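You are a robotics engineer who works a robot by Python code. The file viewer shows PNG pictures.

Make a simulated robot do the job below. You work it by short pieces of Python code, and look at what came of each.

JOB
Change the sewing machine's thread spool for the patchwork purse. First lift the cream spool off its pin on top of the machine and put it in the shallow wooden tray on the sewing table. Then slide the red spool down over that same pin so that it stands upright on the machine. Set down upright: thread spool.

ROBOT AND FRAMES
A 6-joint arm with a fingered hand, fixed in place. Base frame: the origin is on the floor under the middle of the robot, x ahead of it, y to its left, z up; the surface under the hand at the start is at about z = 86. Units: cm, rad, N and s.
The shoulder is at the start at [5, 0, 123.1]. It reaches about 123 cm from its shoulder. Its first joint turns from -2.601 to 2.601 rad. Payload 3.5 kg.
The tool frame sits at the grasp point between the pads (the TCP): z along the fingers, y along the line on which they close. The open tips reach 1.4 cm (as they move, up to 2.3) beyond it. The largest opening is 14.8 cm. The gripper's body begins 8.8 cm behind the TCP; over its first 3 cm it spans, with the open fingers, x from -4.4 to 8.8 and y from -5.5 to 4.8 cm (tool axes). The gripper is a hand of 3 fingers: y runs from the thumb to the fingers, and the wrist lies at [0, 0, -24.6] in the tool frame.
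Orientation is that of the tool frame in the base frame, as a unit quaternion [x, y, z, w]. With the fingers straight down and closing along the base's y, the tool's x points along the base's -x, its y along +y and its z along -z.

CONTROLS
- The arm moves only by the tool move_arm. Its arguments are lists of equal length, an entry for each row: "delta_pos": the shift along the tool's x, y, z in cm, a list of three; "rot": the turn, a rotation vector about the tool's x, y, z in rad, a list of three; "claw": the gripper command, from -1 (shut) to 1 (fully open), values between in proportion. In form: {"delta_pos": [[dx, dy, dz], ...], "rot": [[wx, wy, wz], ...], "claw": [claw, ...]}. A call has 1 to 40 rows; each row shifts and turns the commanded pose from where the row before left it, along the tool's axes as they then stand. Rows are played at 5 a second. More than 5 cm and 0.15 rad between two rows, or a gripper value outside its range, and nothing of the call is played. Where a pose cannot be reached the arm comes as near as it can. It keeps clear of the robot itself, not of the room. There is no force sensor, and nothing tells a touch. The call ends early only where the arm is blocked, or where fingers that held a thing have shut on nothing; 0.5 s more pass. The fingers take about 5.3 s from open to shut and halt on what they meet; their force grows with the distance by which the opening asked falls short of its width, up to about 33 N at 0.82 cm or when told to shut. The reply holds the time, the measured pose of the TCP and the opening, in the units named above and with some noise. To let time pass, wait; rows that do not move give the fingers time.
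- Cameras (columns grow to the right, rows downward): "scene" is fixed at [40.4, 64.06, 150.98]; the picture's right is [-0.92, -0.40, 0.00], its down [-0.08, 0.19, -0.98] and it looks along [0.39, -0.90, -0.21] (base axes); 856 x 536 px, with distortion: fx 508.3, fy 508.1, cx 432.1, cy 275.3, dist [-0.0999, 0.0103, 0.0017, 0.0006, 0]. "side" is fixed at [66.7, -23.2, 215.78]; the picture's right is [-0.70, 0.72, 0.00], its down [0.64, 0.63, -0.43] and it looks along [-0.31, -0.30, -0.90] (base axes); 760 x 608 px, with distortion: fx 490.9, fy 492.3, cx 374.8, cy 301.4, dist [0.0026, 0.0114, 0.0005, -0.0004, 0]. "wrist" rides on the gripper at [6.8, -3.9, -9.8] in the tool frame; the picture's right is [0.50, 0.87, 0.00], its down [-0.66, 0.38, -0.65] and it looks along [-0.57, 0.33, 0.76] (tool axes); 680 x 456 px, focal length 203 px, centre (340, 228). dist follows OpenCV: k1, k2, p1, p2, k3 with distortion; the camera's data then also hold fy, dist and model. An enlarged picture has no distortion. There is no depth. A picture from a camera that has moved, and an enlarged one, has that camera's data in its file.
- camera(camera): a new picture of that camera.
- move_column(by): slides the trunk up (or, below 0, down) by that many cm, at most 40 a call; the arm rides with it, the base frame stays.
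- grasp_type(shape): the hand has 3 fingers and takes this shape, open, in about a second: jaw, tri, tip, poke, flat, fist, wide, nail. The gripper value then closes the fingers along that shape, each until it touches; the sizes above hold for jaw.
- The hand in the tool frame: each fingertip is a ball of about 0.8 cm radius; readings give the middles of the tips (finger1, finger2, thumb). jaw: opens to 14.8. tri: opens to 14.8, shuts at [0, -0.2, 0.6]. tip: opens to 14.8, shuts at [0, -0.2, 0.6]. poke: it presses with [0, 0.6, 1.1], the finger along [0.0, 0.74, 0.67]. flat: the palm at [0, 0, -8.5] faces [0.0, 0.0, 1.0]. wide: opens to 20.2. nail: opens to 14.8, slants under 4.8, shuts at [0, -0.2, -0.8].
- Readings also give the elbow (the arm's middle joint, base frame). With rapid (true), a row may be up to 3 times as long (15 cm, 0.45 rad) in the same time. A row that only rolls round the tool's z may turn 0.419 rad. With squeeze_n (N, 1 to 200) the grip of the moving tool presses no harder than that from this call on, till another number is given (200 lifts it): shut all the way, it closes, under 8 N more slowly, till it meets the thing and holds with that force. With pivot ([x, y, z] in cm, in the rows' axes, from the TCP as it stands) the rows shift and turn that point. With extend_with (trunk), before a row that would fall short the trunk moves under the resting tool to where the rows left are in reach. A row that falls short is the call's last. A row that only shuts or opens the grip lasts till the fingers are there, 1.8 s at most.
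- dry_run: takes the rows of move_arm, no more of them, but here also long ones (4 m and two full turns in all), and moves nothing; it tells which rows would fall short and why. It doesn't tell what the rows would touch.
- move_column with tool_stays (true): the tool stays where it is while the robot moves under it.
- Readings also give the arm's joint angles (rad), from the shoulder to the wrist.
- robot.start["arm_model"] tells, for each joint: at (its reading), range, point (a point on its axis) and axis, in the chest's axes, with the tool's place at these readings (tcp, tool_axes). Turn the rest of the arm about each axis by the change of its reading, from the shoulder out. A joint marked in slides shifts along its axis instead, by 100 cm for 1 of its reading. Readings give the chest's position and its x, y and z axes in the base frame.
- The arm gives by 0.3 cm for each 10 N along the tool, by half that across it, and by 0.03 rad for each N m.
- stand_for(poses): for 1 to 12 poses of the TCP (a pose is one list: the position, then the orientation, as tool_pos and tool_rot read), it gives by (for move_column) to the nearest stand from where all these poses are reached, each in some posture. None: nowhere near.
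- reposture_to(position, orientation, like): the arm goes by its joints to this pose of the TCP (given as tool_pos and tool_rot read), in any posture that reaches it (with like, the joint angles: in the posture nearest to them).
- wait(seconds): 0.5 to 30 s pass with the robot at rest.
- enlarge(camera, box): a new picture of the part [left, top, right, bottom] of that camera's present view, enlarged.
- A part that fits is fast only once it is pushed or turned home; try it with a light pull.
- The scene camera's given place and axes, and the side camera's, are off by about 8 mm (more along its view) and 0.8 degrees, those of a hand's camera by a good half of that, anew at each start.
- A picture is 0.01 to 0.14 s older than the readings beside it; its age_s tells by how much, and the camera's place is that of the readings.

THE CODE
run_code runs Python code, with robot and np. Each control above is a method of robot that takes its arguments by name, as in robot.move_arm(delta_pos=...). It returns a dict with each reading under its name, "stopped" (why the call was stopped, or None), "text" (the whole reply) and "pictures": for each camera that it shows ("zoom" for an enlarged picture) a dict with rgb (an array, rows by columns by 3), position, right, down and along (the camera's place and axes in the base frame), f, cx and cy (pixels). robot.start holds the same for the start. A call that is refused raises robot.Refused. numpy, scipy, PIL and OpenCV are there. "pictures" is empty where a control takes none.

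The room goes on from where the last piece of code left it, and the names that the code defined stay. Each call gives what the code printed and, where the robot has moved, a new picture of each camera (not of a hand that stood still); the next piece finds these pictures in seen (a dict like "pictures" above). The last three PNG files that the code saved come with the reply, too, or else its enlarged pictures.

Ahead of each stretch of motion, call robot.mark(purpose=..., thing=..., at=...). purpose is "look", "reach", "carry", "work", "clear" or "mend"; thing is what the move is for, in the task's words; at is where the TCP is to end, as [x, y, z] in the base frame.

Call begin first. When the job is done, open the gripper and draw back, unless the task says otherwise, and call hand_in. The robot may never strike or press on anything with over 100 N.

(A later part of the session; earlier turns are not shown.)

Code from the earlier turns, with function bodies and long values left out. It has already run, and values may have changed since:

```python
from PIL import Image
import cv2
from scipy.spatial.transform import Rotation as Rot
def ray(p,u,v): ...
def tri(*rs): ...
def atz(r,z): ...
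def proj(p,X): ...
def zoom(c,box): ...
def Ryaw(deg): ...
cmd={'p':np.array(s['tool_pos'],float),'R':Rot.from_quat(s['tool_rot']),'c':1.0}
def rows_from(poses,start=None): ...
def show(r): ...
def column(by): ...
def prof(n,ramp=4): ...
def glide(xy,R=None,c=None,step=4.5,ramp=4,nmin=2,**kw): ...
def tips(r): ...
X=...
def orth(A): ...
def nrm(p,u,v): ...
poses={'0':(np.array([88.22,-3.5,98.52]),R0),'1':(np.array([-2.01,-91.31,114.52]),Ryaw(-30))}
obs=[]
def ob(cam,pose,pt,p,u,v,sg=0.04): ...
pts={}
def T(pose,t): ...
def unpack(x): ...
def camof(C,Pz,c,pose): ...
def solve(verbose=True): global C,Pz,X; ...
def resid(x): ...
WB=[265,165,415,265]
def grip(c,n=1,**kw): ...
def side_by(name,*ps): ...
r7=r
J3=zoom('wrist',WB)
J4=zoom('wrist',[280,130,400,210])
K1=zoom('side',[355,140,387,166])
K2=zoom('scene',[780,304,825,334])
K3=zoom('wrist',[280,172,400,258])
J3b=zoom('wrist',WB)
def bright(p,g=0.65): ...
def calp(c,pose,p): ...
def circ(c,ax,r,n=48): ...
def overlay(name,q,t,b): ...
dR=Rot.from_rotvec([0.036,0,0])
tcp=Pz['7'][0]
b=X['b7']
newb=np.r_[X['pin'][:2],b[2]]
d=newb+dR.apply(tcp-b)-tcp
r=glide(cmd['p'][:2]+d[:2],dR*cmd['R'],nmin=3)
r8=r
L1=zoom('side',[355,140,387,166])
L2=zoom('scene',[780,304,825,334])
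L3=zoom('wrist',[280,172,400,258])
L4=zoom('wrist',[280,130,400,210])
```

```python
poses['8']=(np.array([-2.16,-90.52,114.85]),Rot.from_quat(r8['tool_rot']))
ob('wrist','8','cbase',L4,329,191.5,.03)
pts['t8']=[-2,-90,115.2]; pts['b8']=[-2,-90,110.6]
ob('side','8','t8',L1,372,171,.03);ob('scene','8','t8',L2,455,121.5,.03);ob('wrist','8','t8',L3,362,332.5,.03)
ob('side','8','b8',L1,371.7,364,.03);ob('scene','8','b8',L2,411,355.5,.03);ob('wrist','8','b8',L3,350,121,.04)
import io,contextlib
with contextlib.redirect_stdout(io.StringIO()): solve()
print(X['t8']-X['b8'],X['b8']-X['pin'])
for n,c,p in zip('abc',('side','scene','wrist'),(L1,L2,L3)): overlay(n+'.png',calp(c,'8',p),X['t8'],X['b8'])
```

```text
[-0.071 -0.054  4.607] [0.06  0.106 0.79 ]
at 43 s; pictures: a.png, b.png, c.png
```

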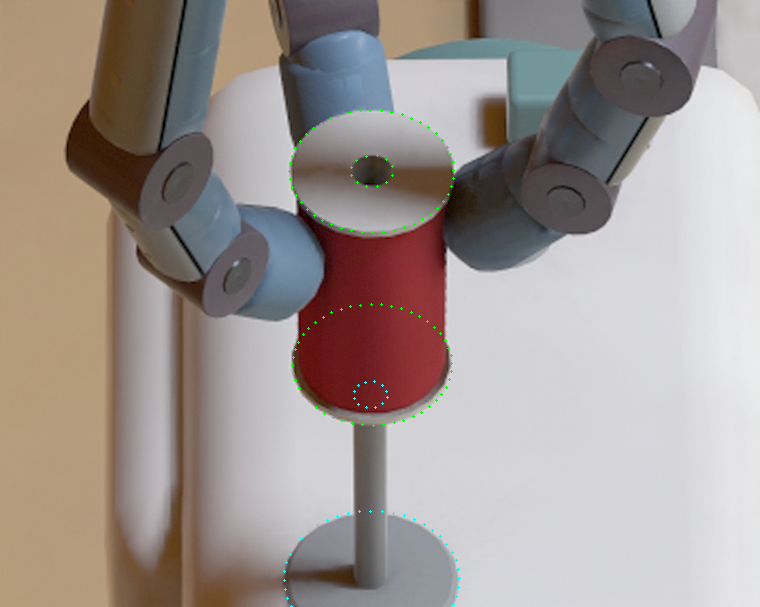

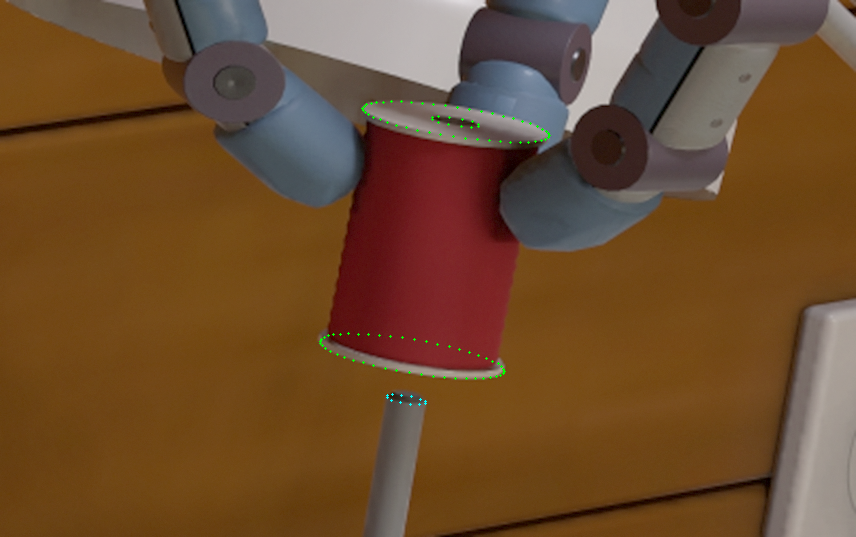

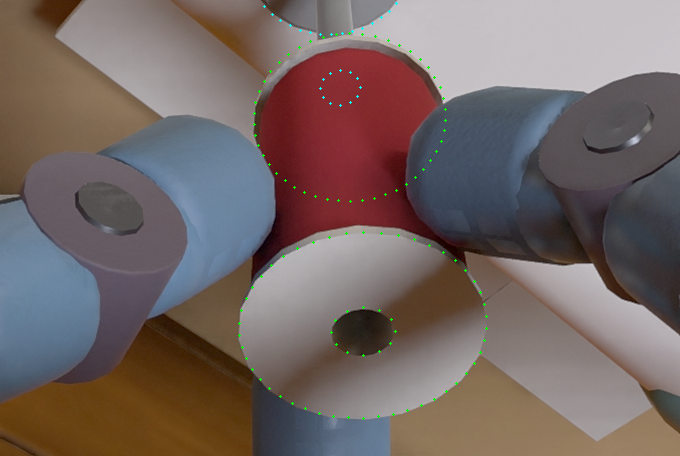

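```python
robot.mark(purpose='work',thing='red spool',at=(cmd['p']+[-0.05,-0.09,-1.7]).tolist())
r=glide(cmd['p'][:2]+[-0.05,-0.09],nmin=1)
M0=zoom('scene',[780,304,825,334])
r=column(-1.7)
M1=zoom('side',[355,140,387,166]); M2=zoom('scene',[780,304,825,334]); M3=zoom('wrist',[280,172,400,258])
for n,p in zip('abc',(M1,M2,M3)): Image.fromarray(bright(p)).save(n+'.png')
```

```text
{'stopped': None, 'clock': 43.7, 'tool_pos': [-2.22, -90.49, 114.9], 'tool_rot': [0.259, 0.966, 0.017, -0.005], 'width': 2.36, 'fingertips': [[1.87, 1.0, 0.52], [-1.88, 0.91, 0.51], [-0.02, -1.46, 0.49]], 'joint angles': [1.649, 0.0, 0.227, 0.251, -0.002, -1.607, -2.693], 'chest position': [0.03, 0.03, 139.41]}
{'stopped': None, 'clock': 44.8, 'tool_pos': [-2.18, -90.64, 113.2], 'tool_rot': [0.259, 0.966, 0.017, -0.005], 'width': 2.49, 'fingertips': [[1.67, 1.04, 0.56], [-1.97, 1.1, 0.54], [-0.02, -1.59, 0.52]], 'joint angles': [1.649, 0.0, 0.227, 0.251, -0.002, -1.607, -2.693], 'chest position': [-0.03, -0.01, 137.77]}
at 45 s; pictures: scene, wrist, side, a.png, b.png, c.png
```

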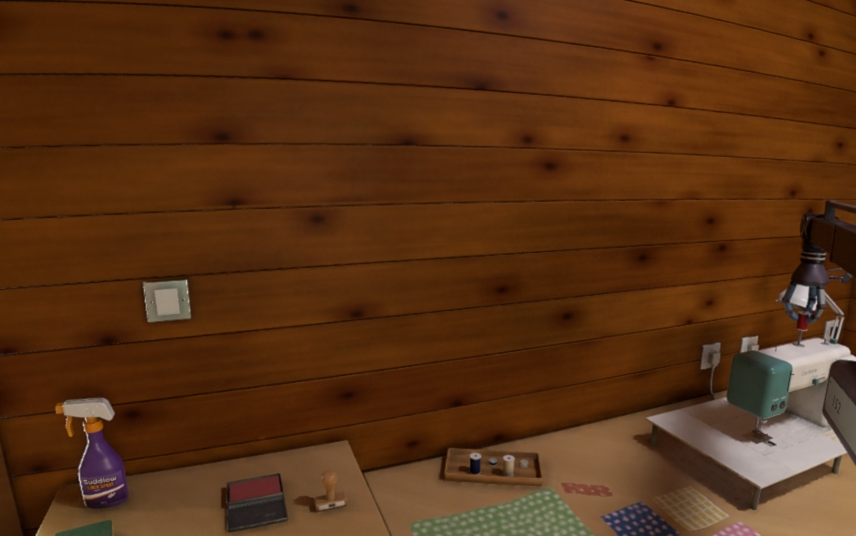

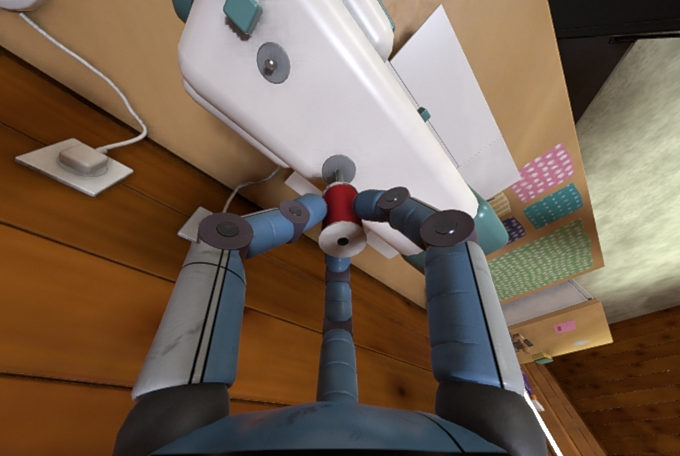

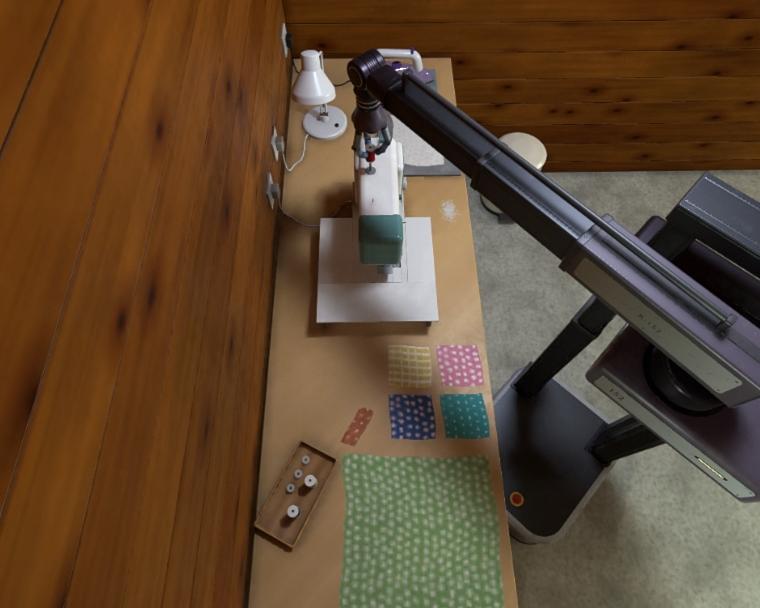

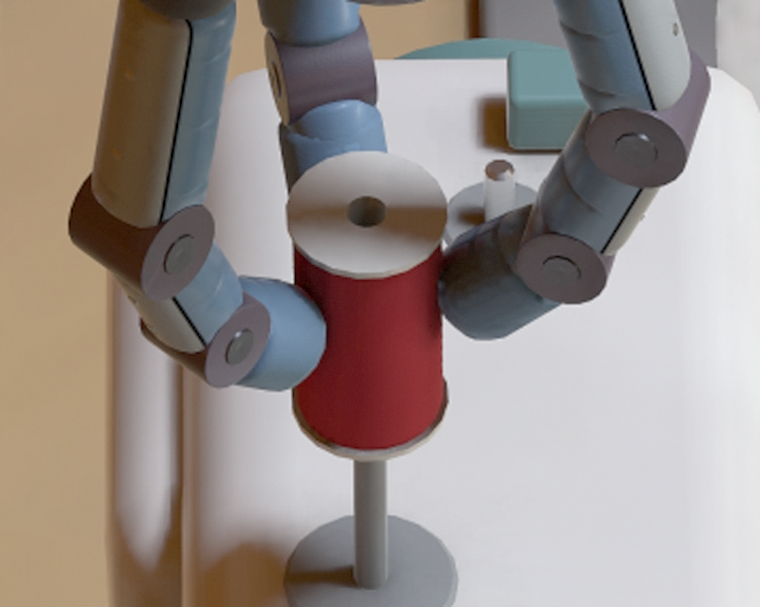

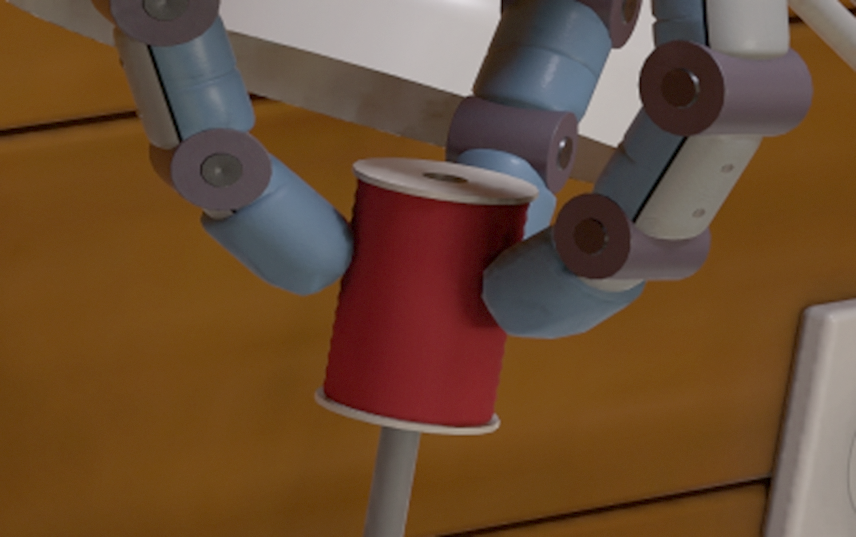

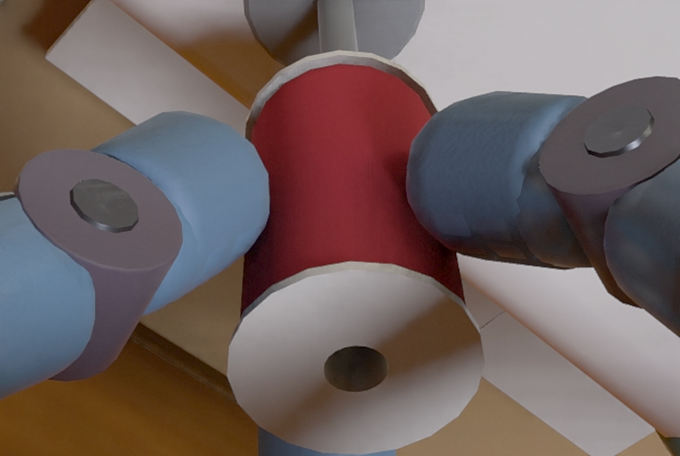

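```python
r9=r
M4=zoom('wrist',[280,130,400,210])
poses['9']=(np.array([-2.19,-90.62,113.16]),Rot.from_quat(r9['tool_rot']))
pts['t9']=[-2,-90,114.2]; pts['b9']=[-2,-90,109.6]
ob('side','9','t9',M1,366.5,211.5,.03);ob('scene','9','t9',M2,445.5,177.5,.03);ob('wrist','9','t9',M3,355.5,368.5,.03)
ob('side','9','b9',M1,370.3,401,.03);ob('scene','9','b9',M2,407,411.5,.03);ob('wrist','9','b9',M3,343,138,.04)
ob('wrist','9','cbase',M3,333.5,-2,.05)
obs.pop()
with contextlib.redirect_stdout(io.StringIO()): solve()
print(X['t9']-X['b9'],X['b9']-X['pin'])
overlay('a.png',calp('scene','9',M2),X['t9'],X['b9'])
Image.fromarray(bright(M0)).save('b.png')
Image.fromarray(bright(M4)).save('c.png')
```

```text
[ 0.01  -0.057  4.626] [-0.07  -0.07  -0.365]
at 45 s; pictures: a.png, b.png, c.png
```

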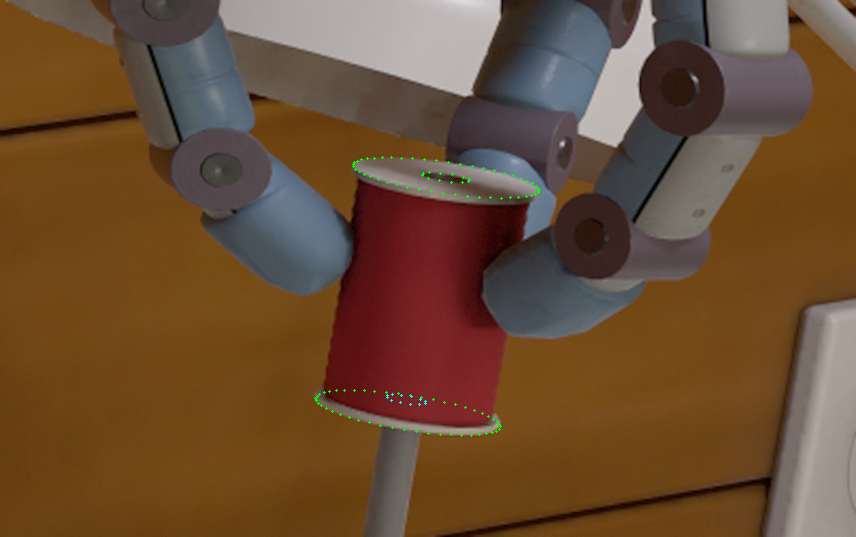

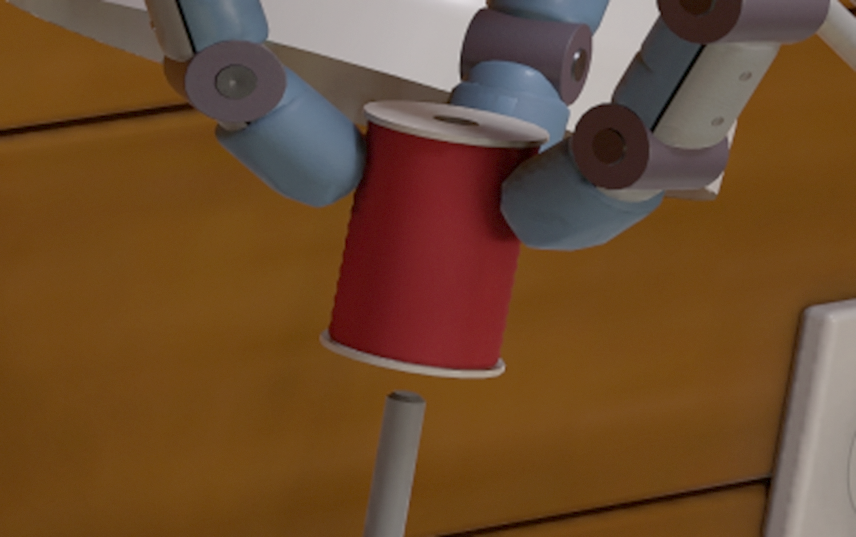

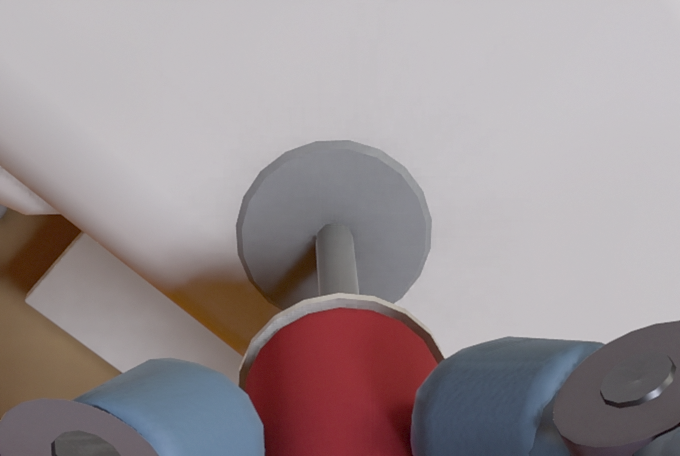

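```python
ob('wrist','9','cbase',M4,333.5,238,.03)
with contextlib.redirect_stdout(io.StringIO()): solve()
print(X['t9']-X['b9'],X['b9']-X['pin'])
robot.mark(purpose='work',thing='red spool',at=[cmd['p'][0],cmd['p'][1],108.55])
r=column(-1.3)
N2=zoom('scene',[780,304,825,334]); N3=zoom('wrist',[280,172,400,258])
for n,p in zip('bc',(N2,N3)): Image.fromarray(bright(p)).save(n+'.png')
```

```text
[ 0.01  -0.057  4.626] [-0.064 -0.053 -0.357]
{'stopped': None, 'clock': 45.7, 'tool_pos': [-2.01, -90.57, 111.87], 'tool_rot': [0.259, 0.966, 0.017, -0.005], 'width': 2.49, 'fingertips': [[1.82, 0.92, 0.51], [-1.97, 1.1, 0.54], [-0.02, -1.59, 0.52]], 'joint angles': [1.649, 0.0, 0.227, 0.251, -0.002, -1.607, -2.693], 'chest position': [-0.04, -0.03, 136.29]}
at 46 s; pictures: scene, wrist, side, b.png, c.png
```

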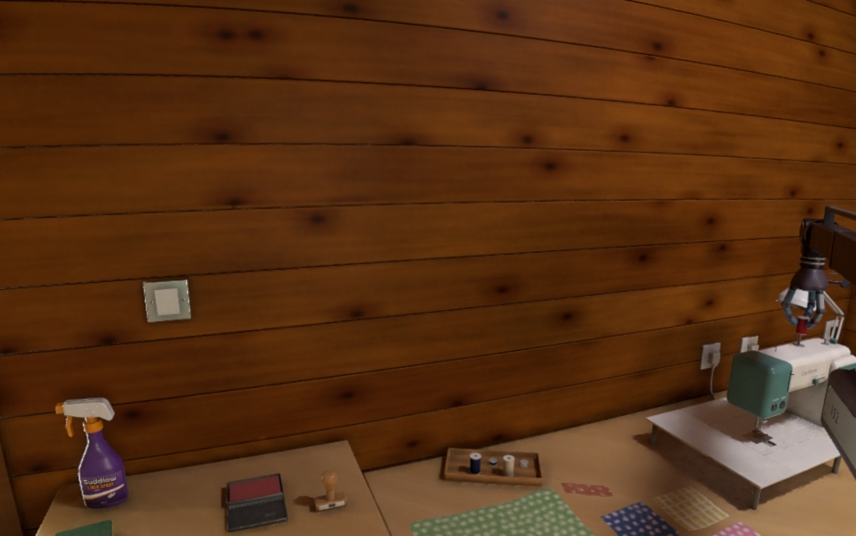

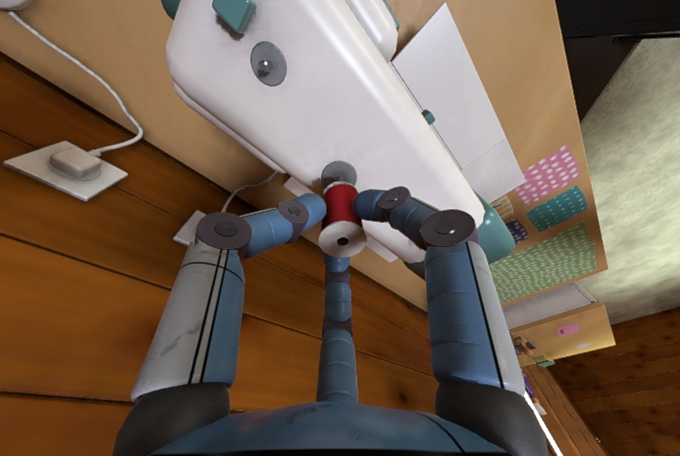

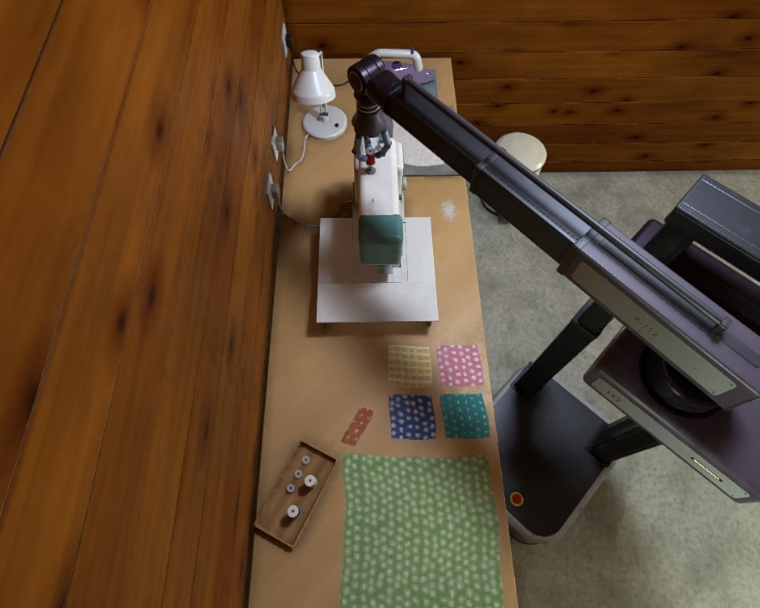

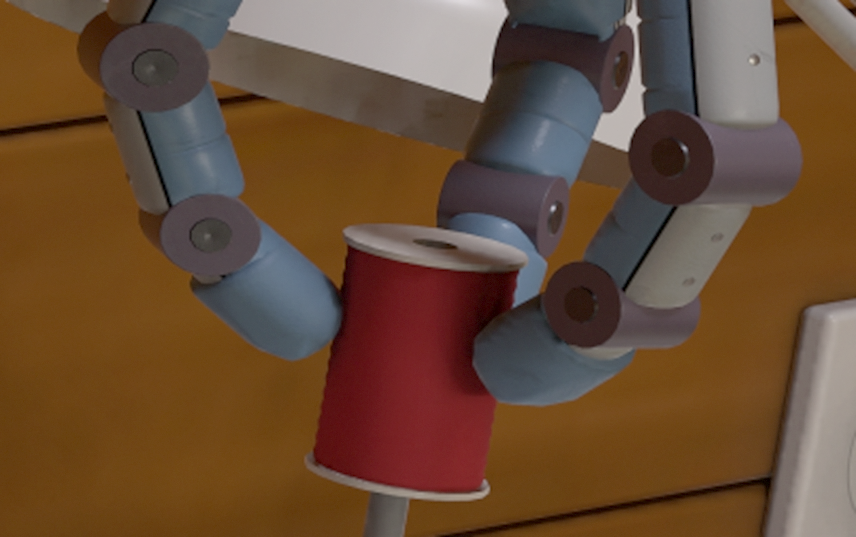

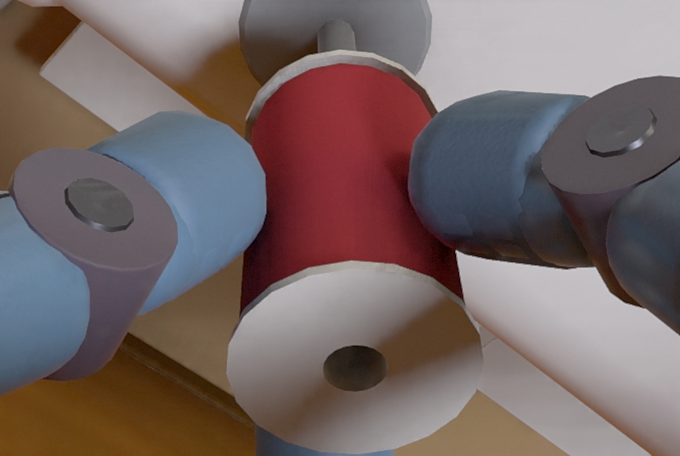

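```python
r=column(-3.32)
O1=zoom('side',[355,150,387,182]);O2=zoom('scene',[780,318,825,352]); O3=zoom('wrist',WB)
for n,p in zip('abc',(O1,O2,O3)): Image.fromarray(bright(p)).save(n+'.png')
```

```text
{'stopped': None, 'clock': 46.7, 'tool_pos': [-2.16, -90.62, 108.57], 'tool_rot': [0.259, 0.966, 0.017, -0.005], 'width': 2.53, 'fingertips': [[1.63, 1.06, 0.44], [-1.87, 0.96, 0.47], [-0.02, -1.59, 0.52]], 'joint angles': [1.649, 0.0, 0.227, 0.251, -0.002, -1.607, -2.693], 'chest position': [0.01, -0.03, 133.12]}
at 47 s; pictures: scene, wrist, side, a.png, b.png, c.png
```

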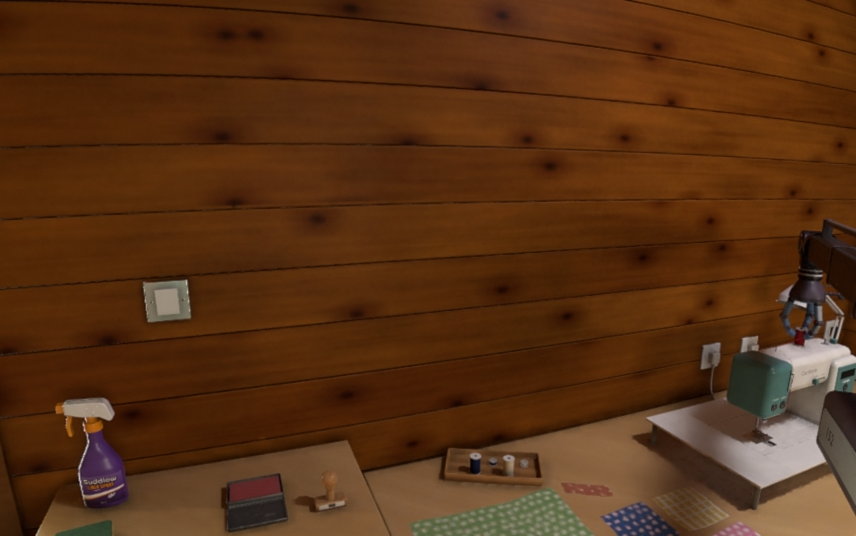

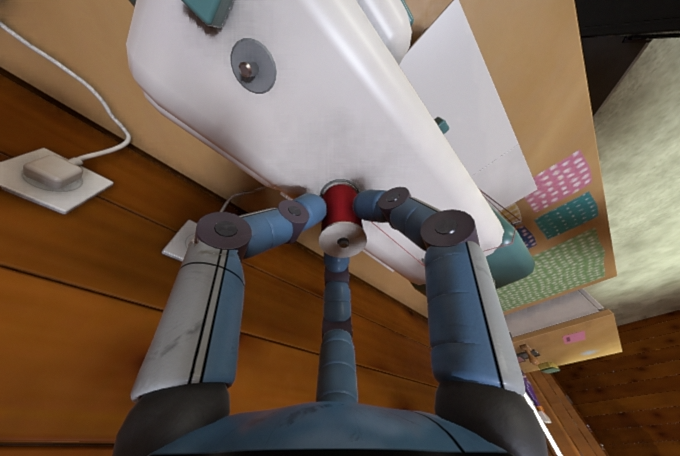

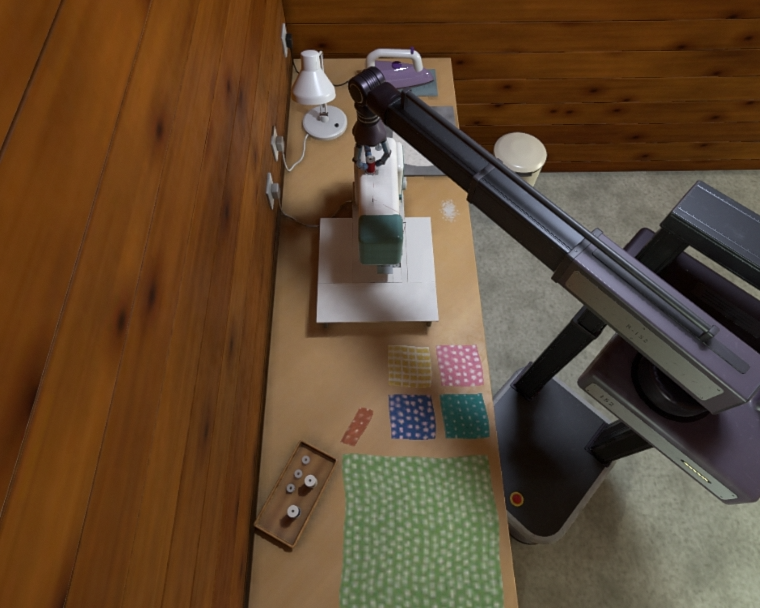

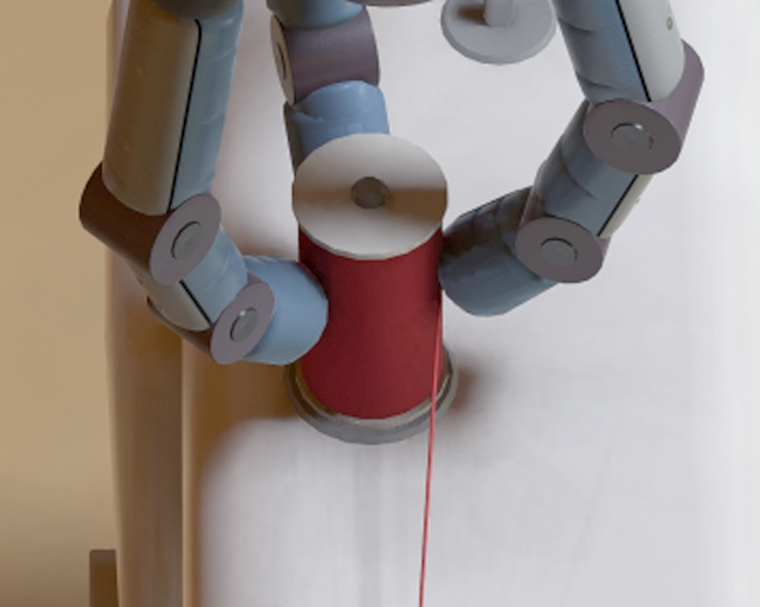

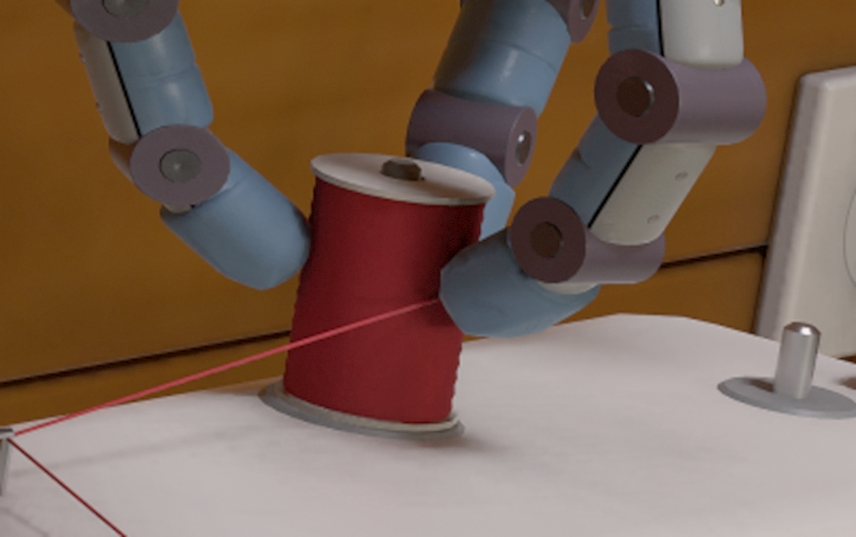

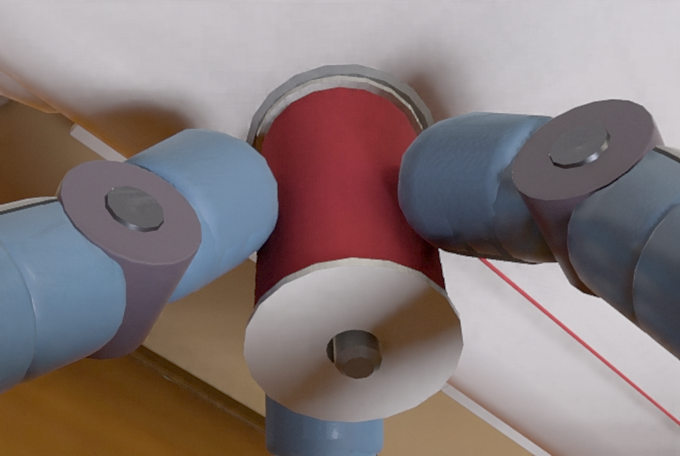

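```python
robot.mark(purpose='clear',thing='red spool',at=[cmd['p'][0],cmd['p'][1],120.0])
r=grip(0.1)
assert r['width']>5
r=column(11.5)
Q1=zoom('side',[345,140,395,180]);Q2=zoom('scene',[780,318,825,352]); Q3=zoom('scene',[430,420,620,510]); Q4=zoom('side',[240,380,400,560])
side_by('a.png',Q1,Q2); side_by('b.png',Q3,Q4)
```

```text
{'stopped': None, 'clock': 48.3, 'tool_pos': [-2.19, -90.66, 108.57], 'tool_rot': [0.259, 0.966, 0.017, -0.005], 'width': 8.15, 'fingertips': [[4.24, 2.43, 0.63], [-4.26, 2.56, 0.57], [-0.02, -4.88, 0.61]], 'joint angles': [1.649, 0.0, 0.227, 0.251, -0.002, -1.606, -2.693], 'chest position': [0.01, -0.05, 133.13]}
{'stopped': None, 'clock': 50.1, 'tool_pos': [-2.15, -90.62, 120.06], 'tool_rot': [0.259, 0.966, 0.017, -0.005], 'width': 8.15, 'fingertips': [[4.24, 2.43, 0.63], [-4.25, 2.46, 0.54], [-0.02, -4.88, 0.61]], 'joint angles': [1.649, 0.0, 0.227, 0.251, -0.002, -1.606, -2.693], 'chest position': [-0.03, 0.07, 144.73]}
at 50 s; pictures: scene, wrist, side, a.png, b.png
```

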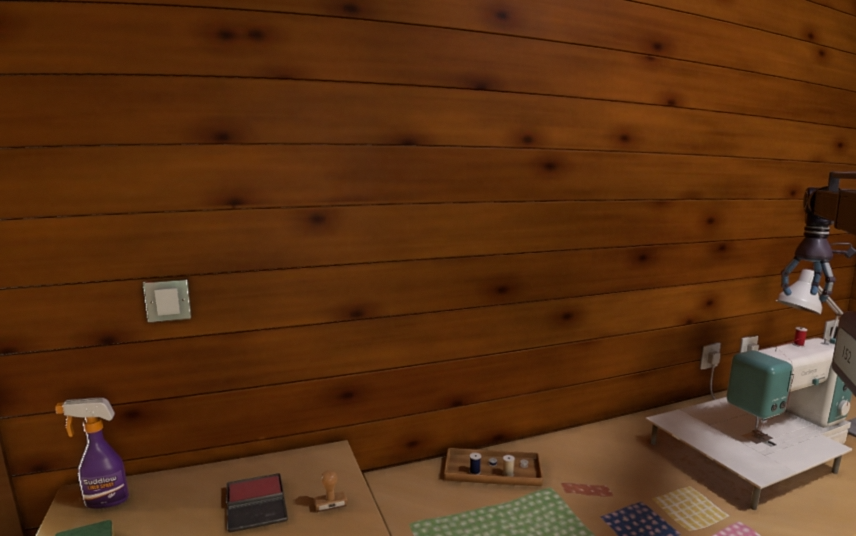

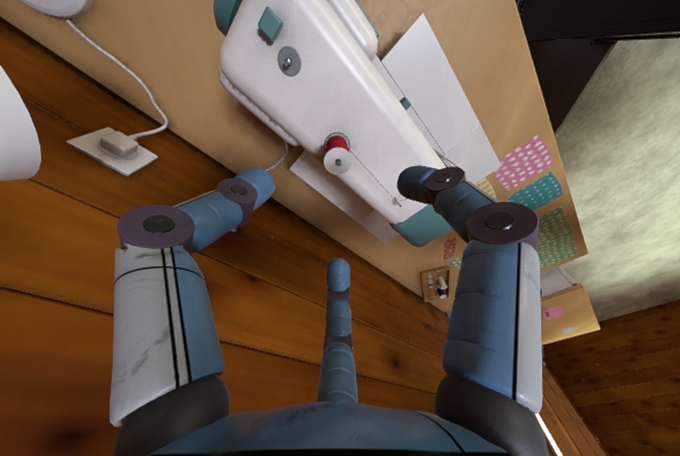

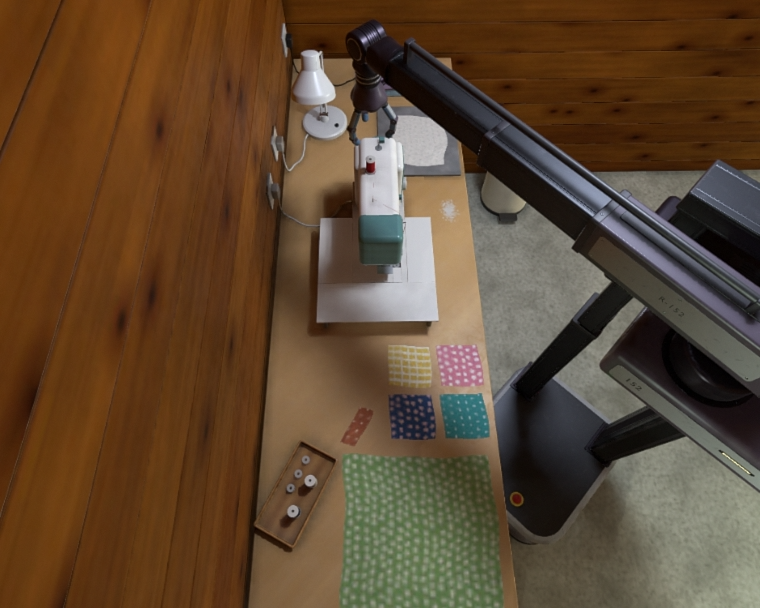

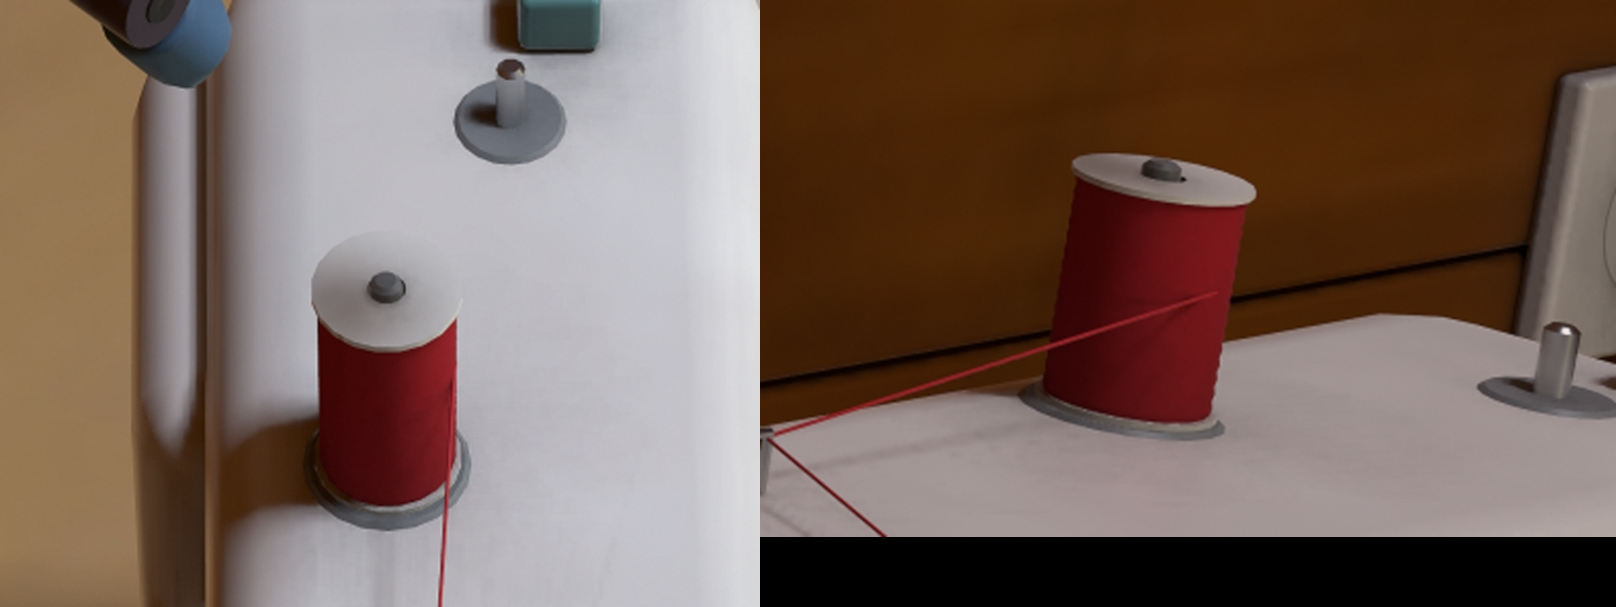

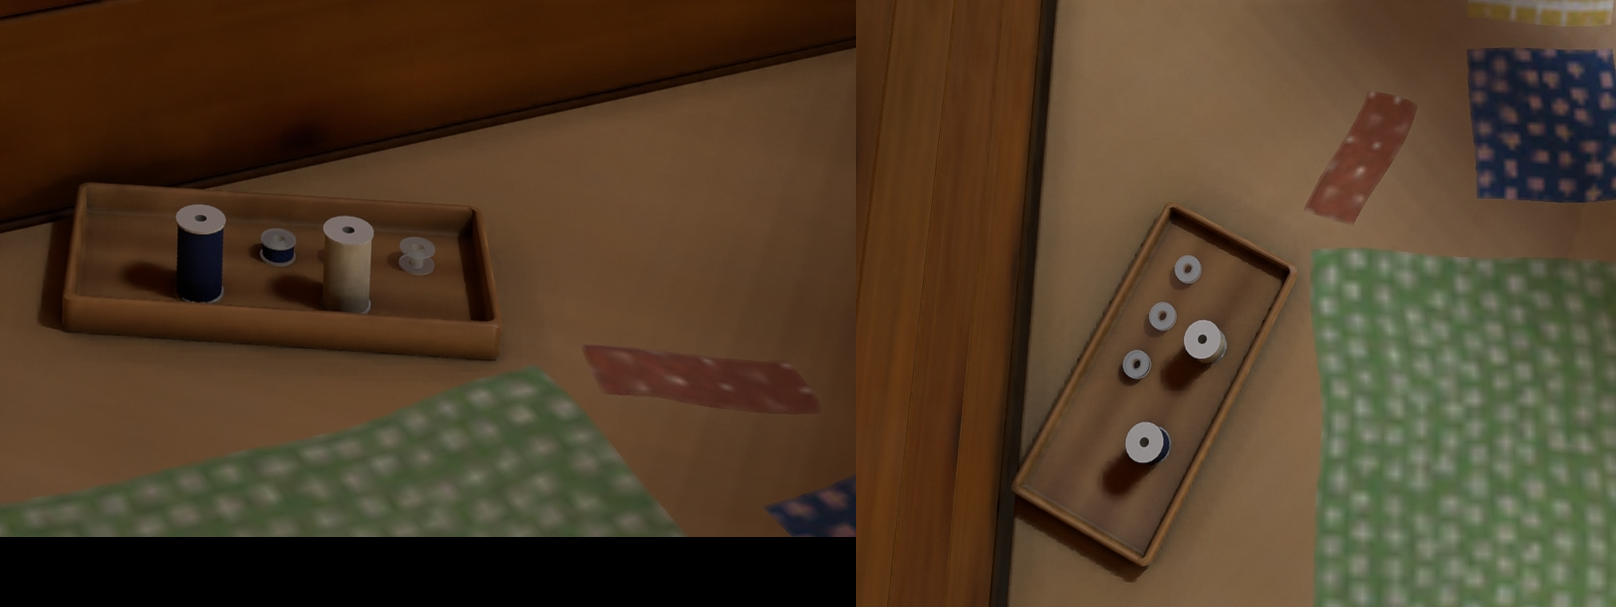

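Request:
hand_in()

```text
Handed in.
```

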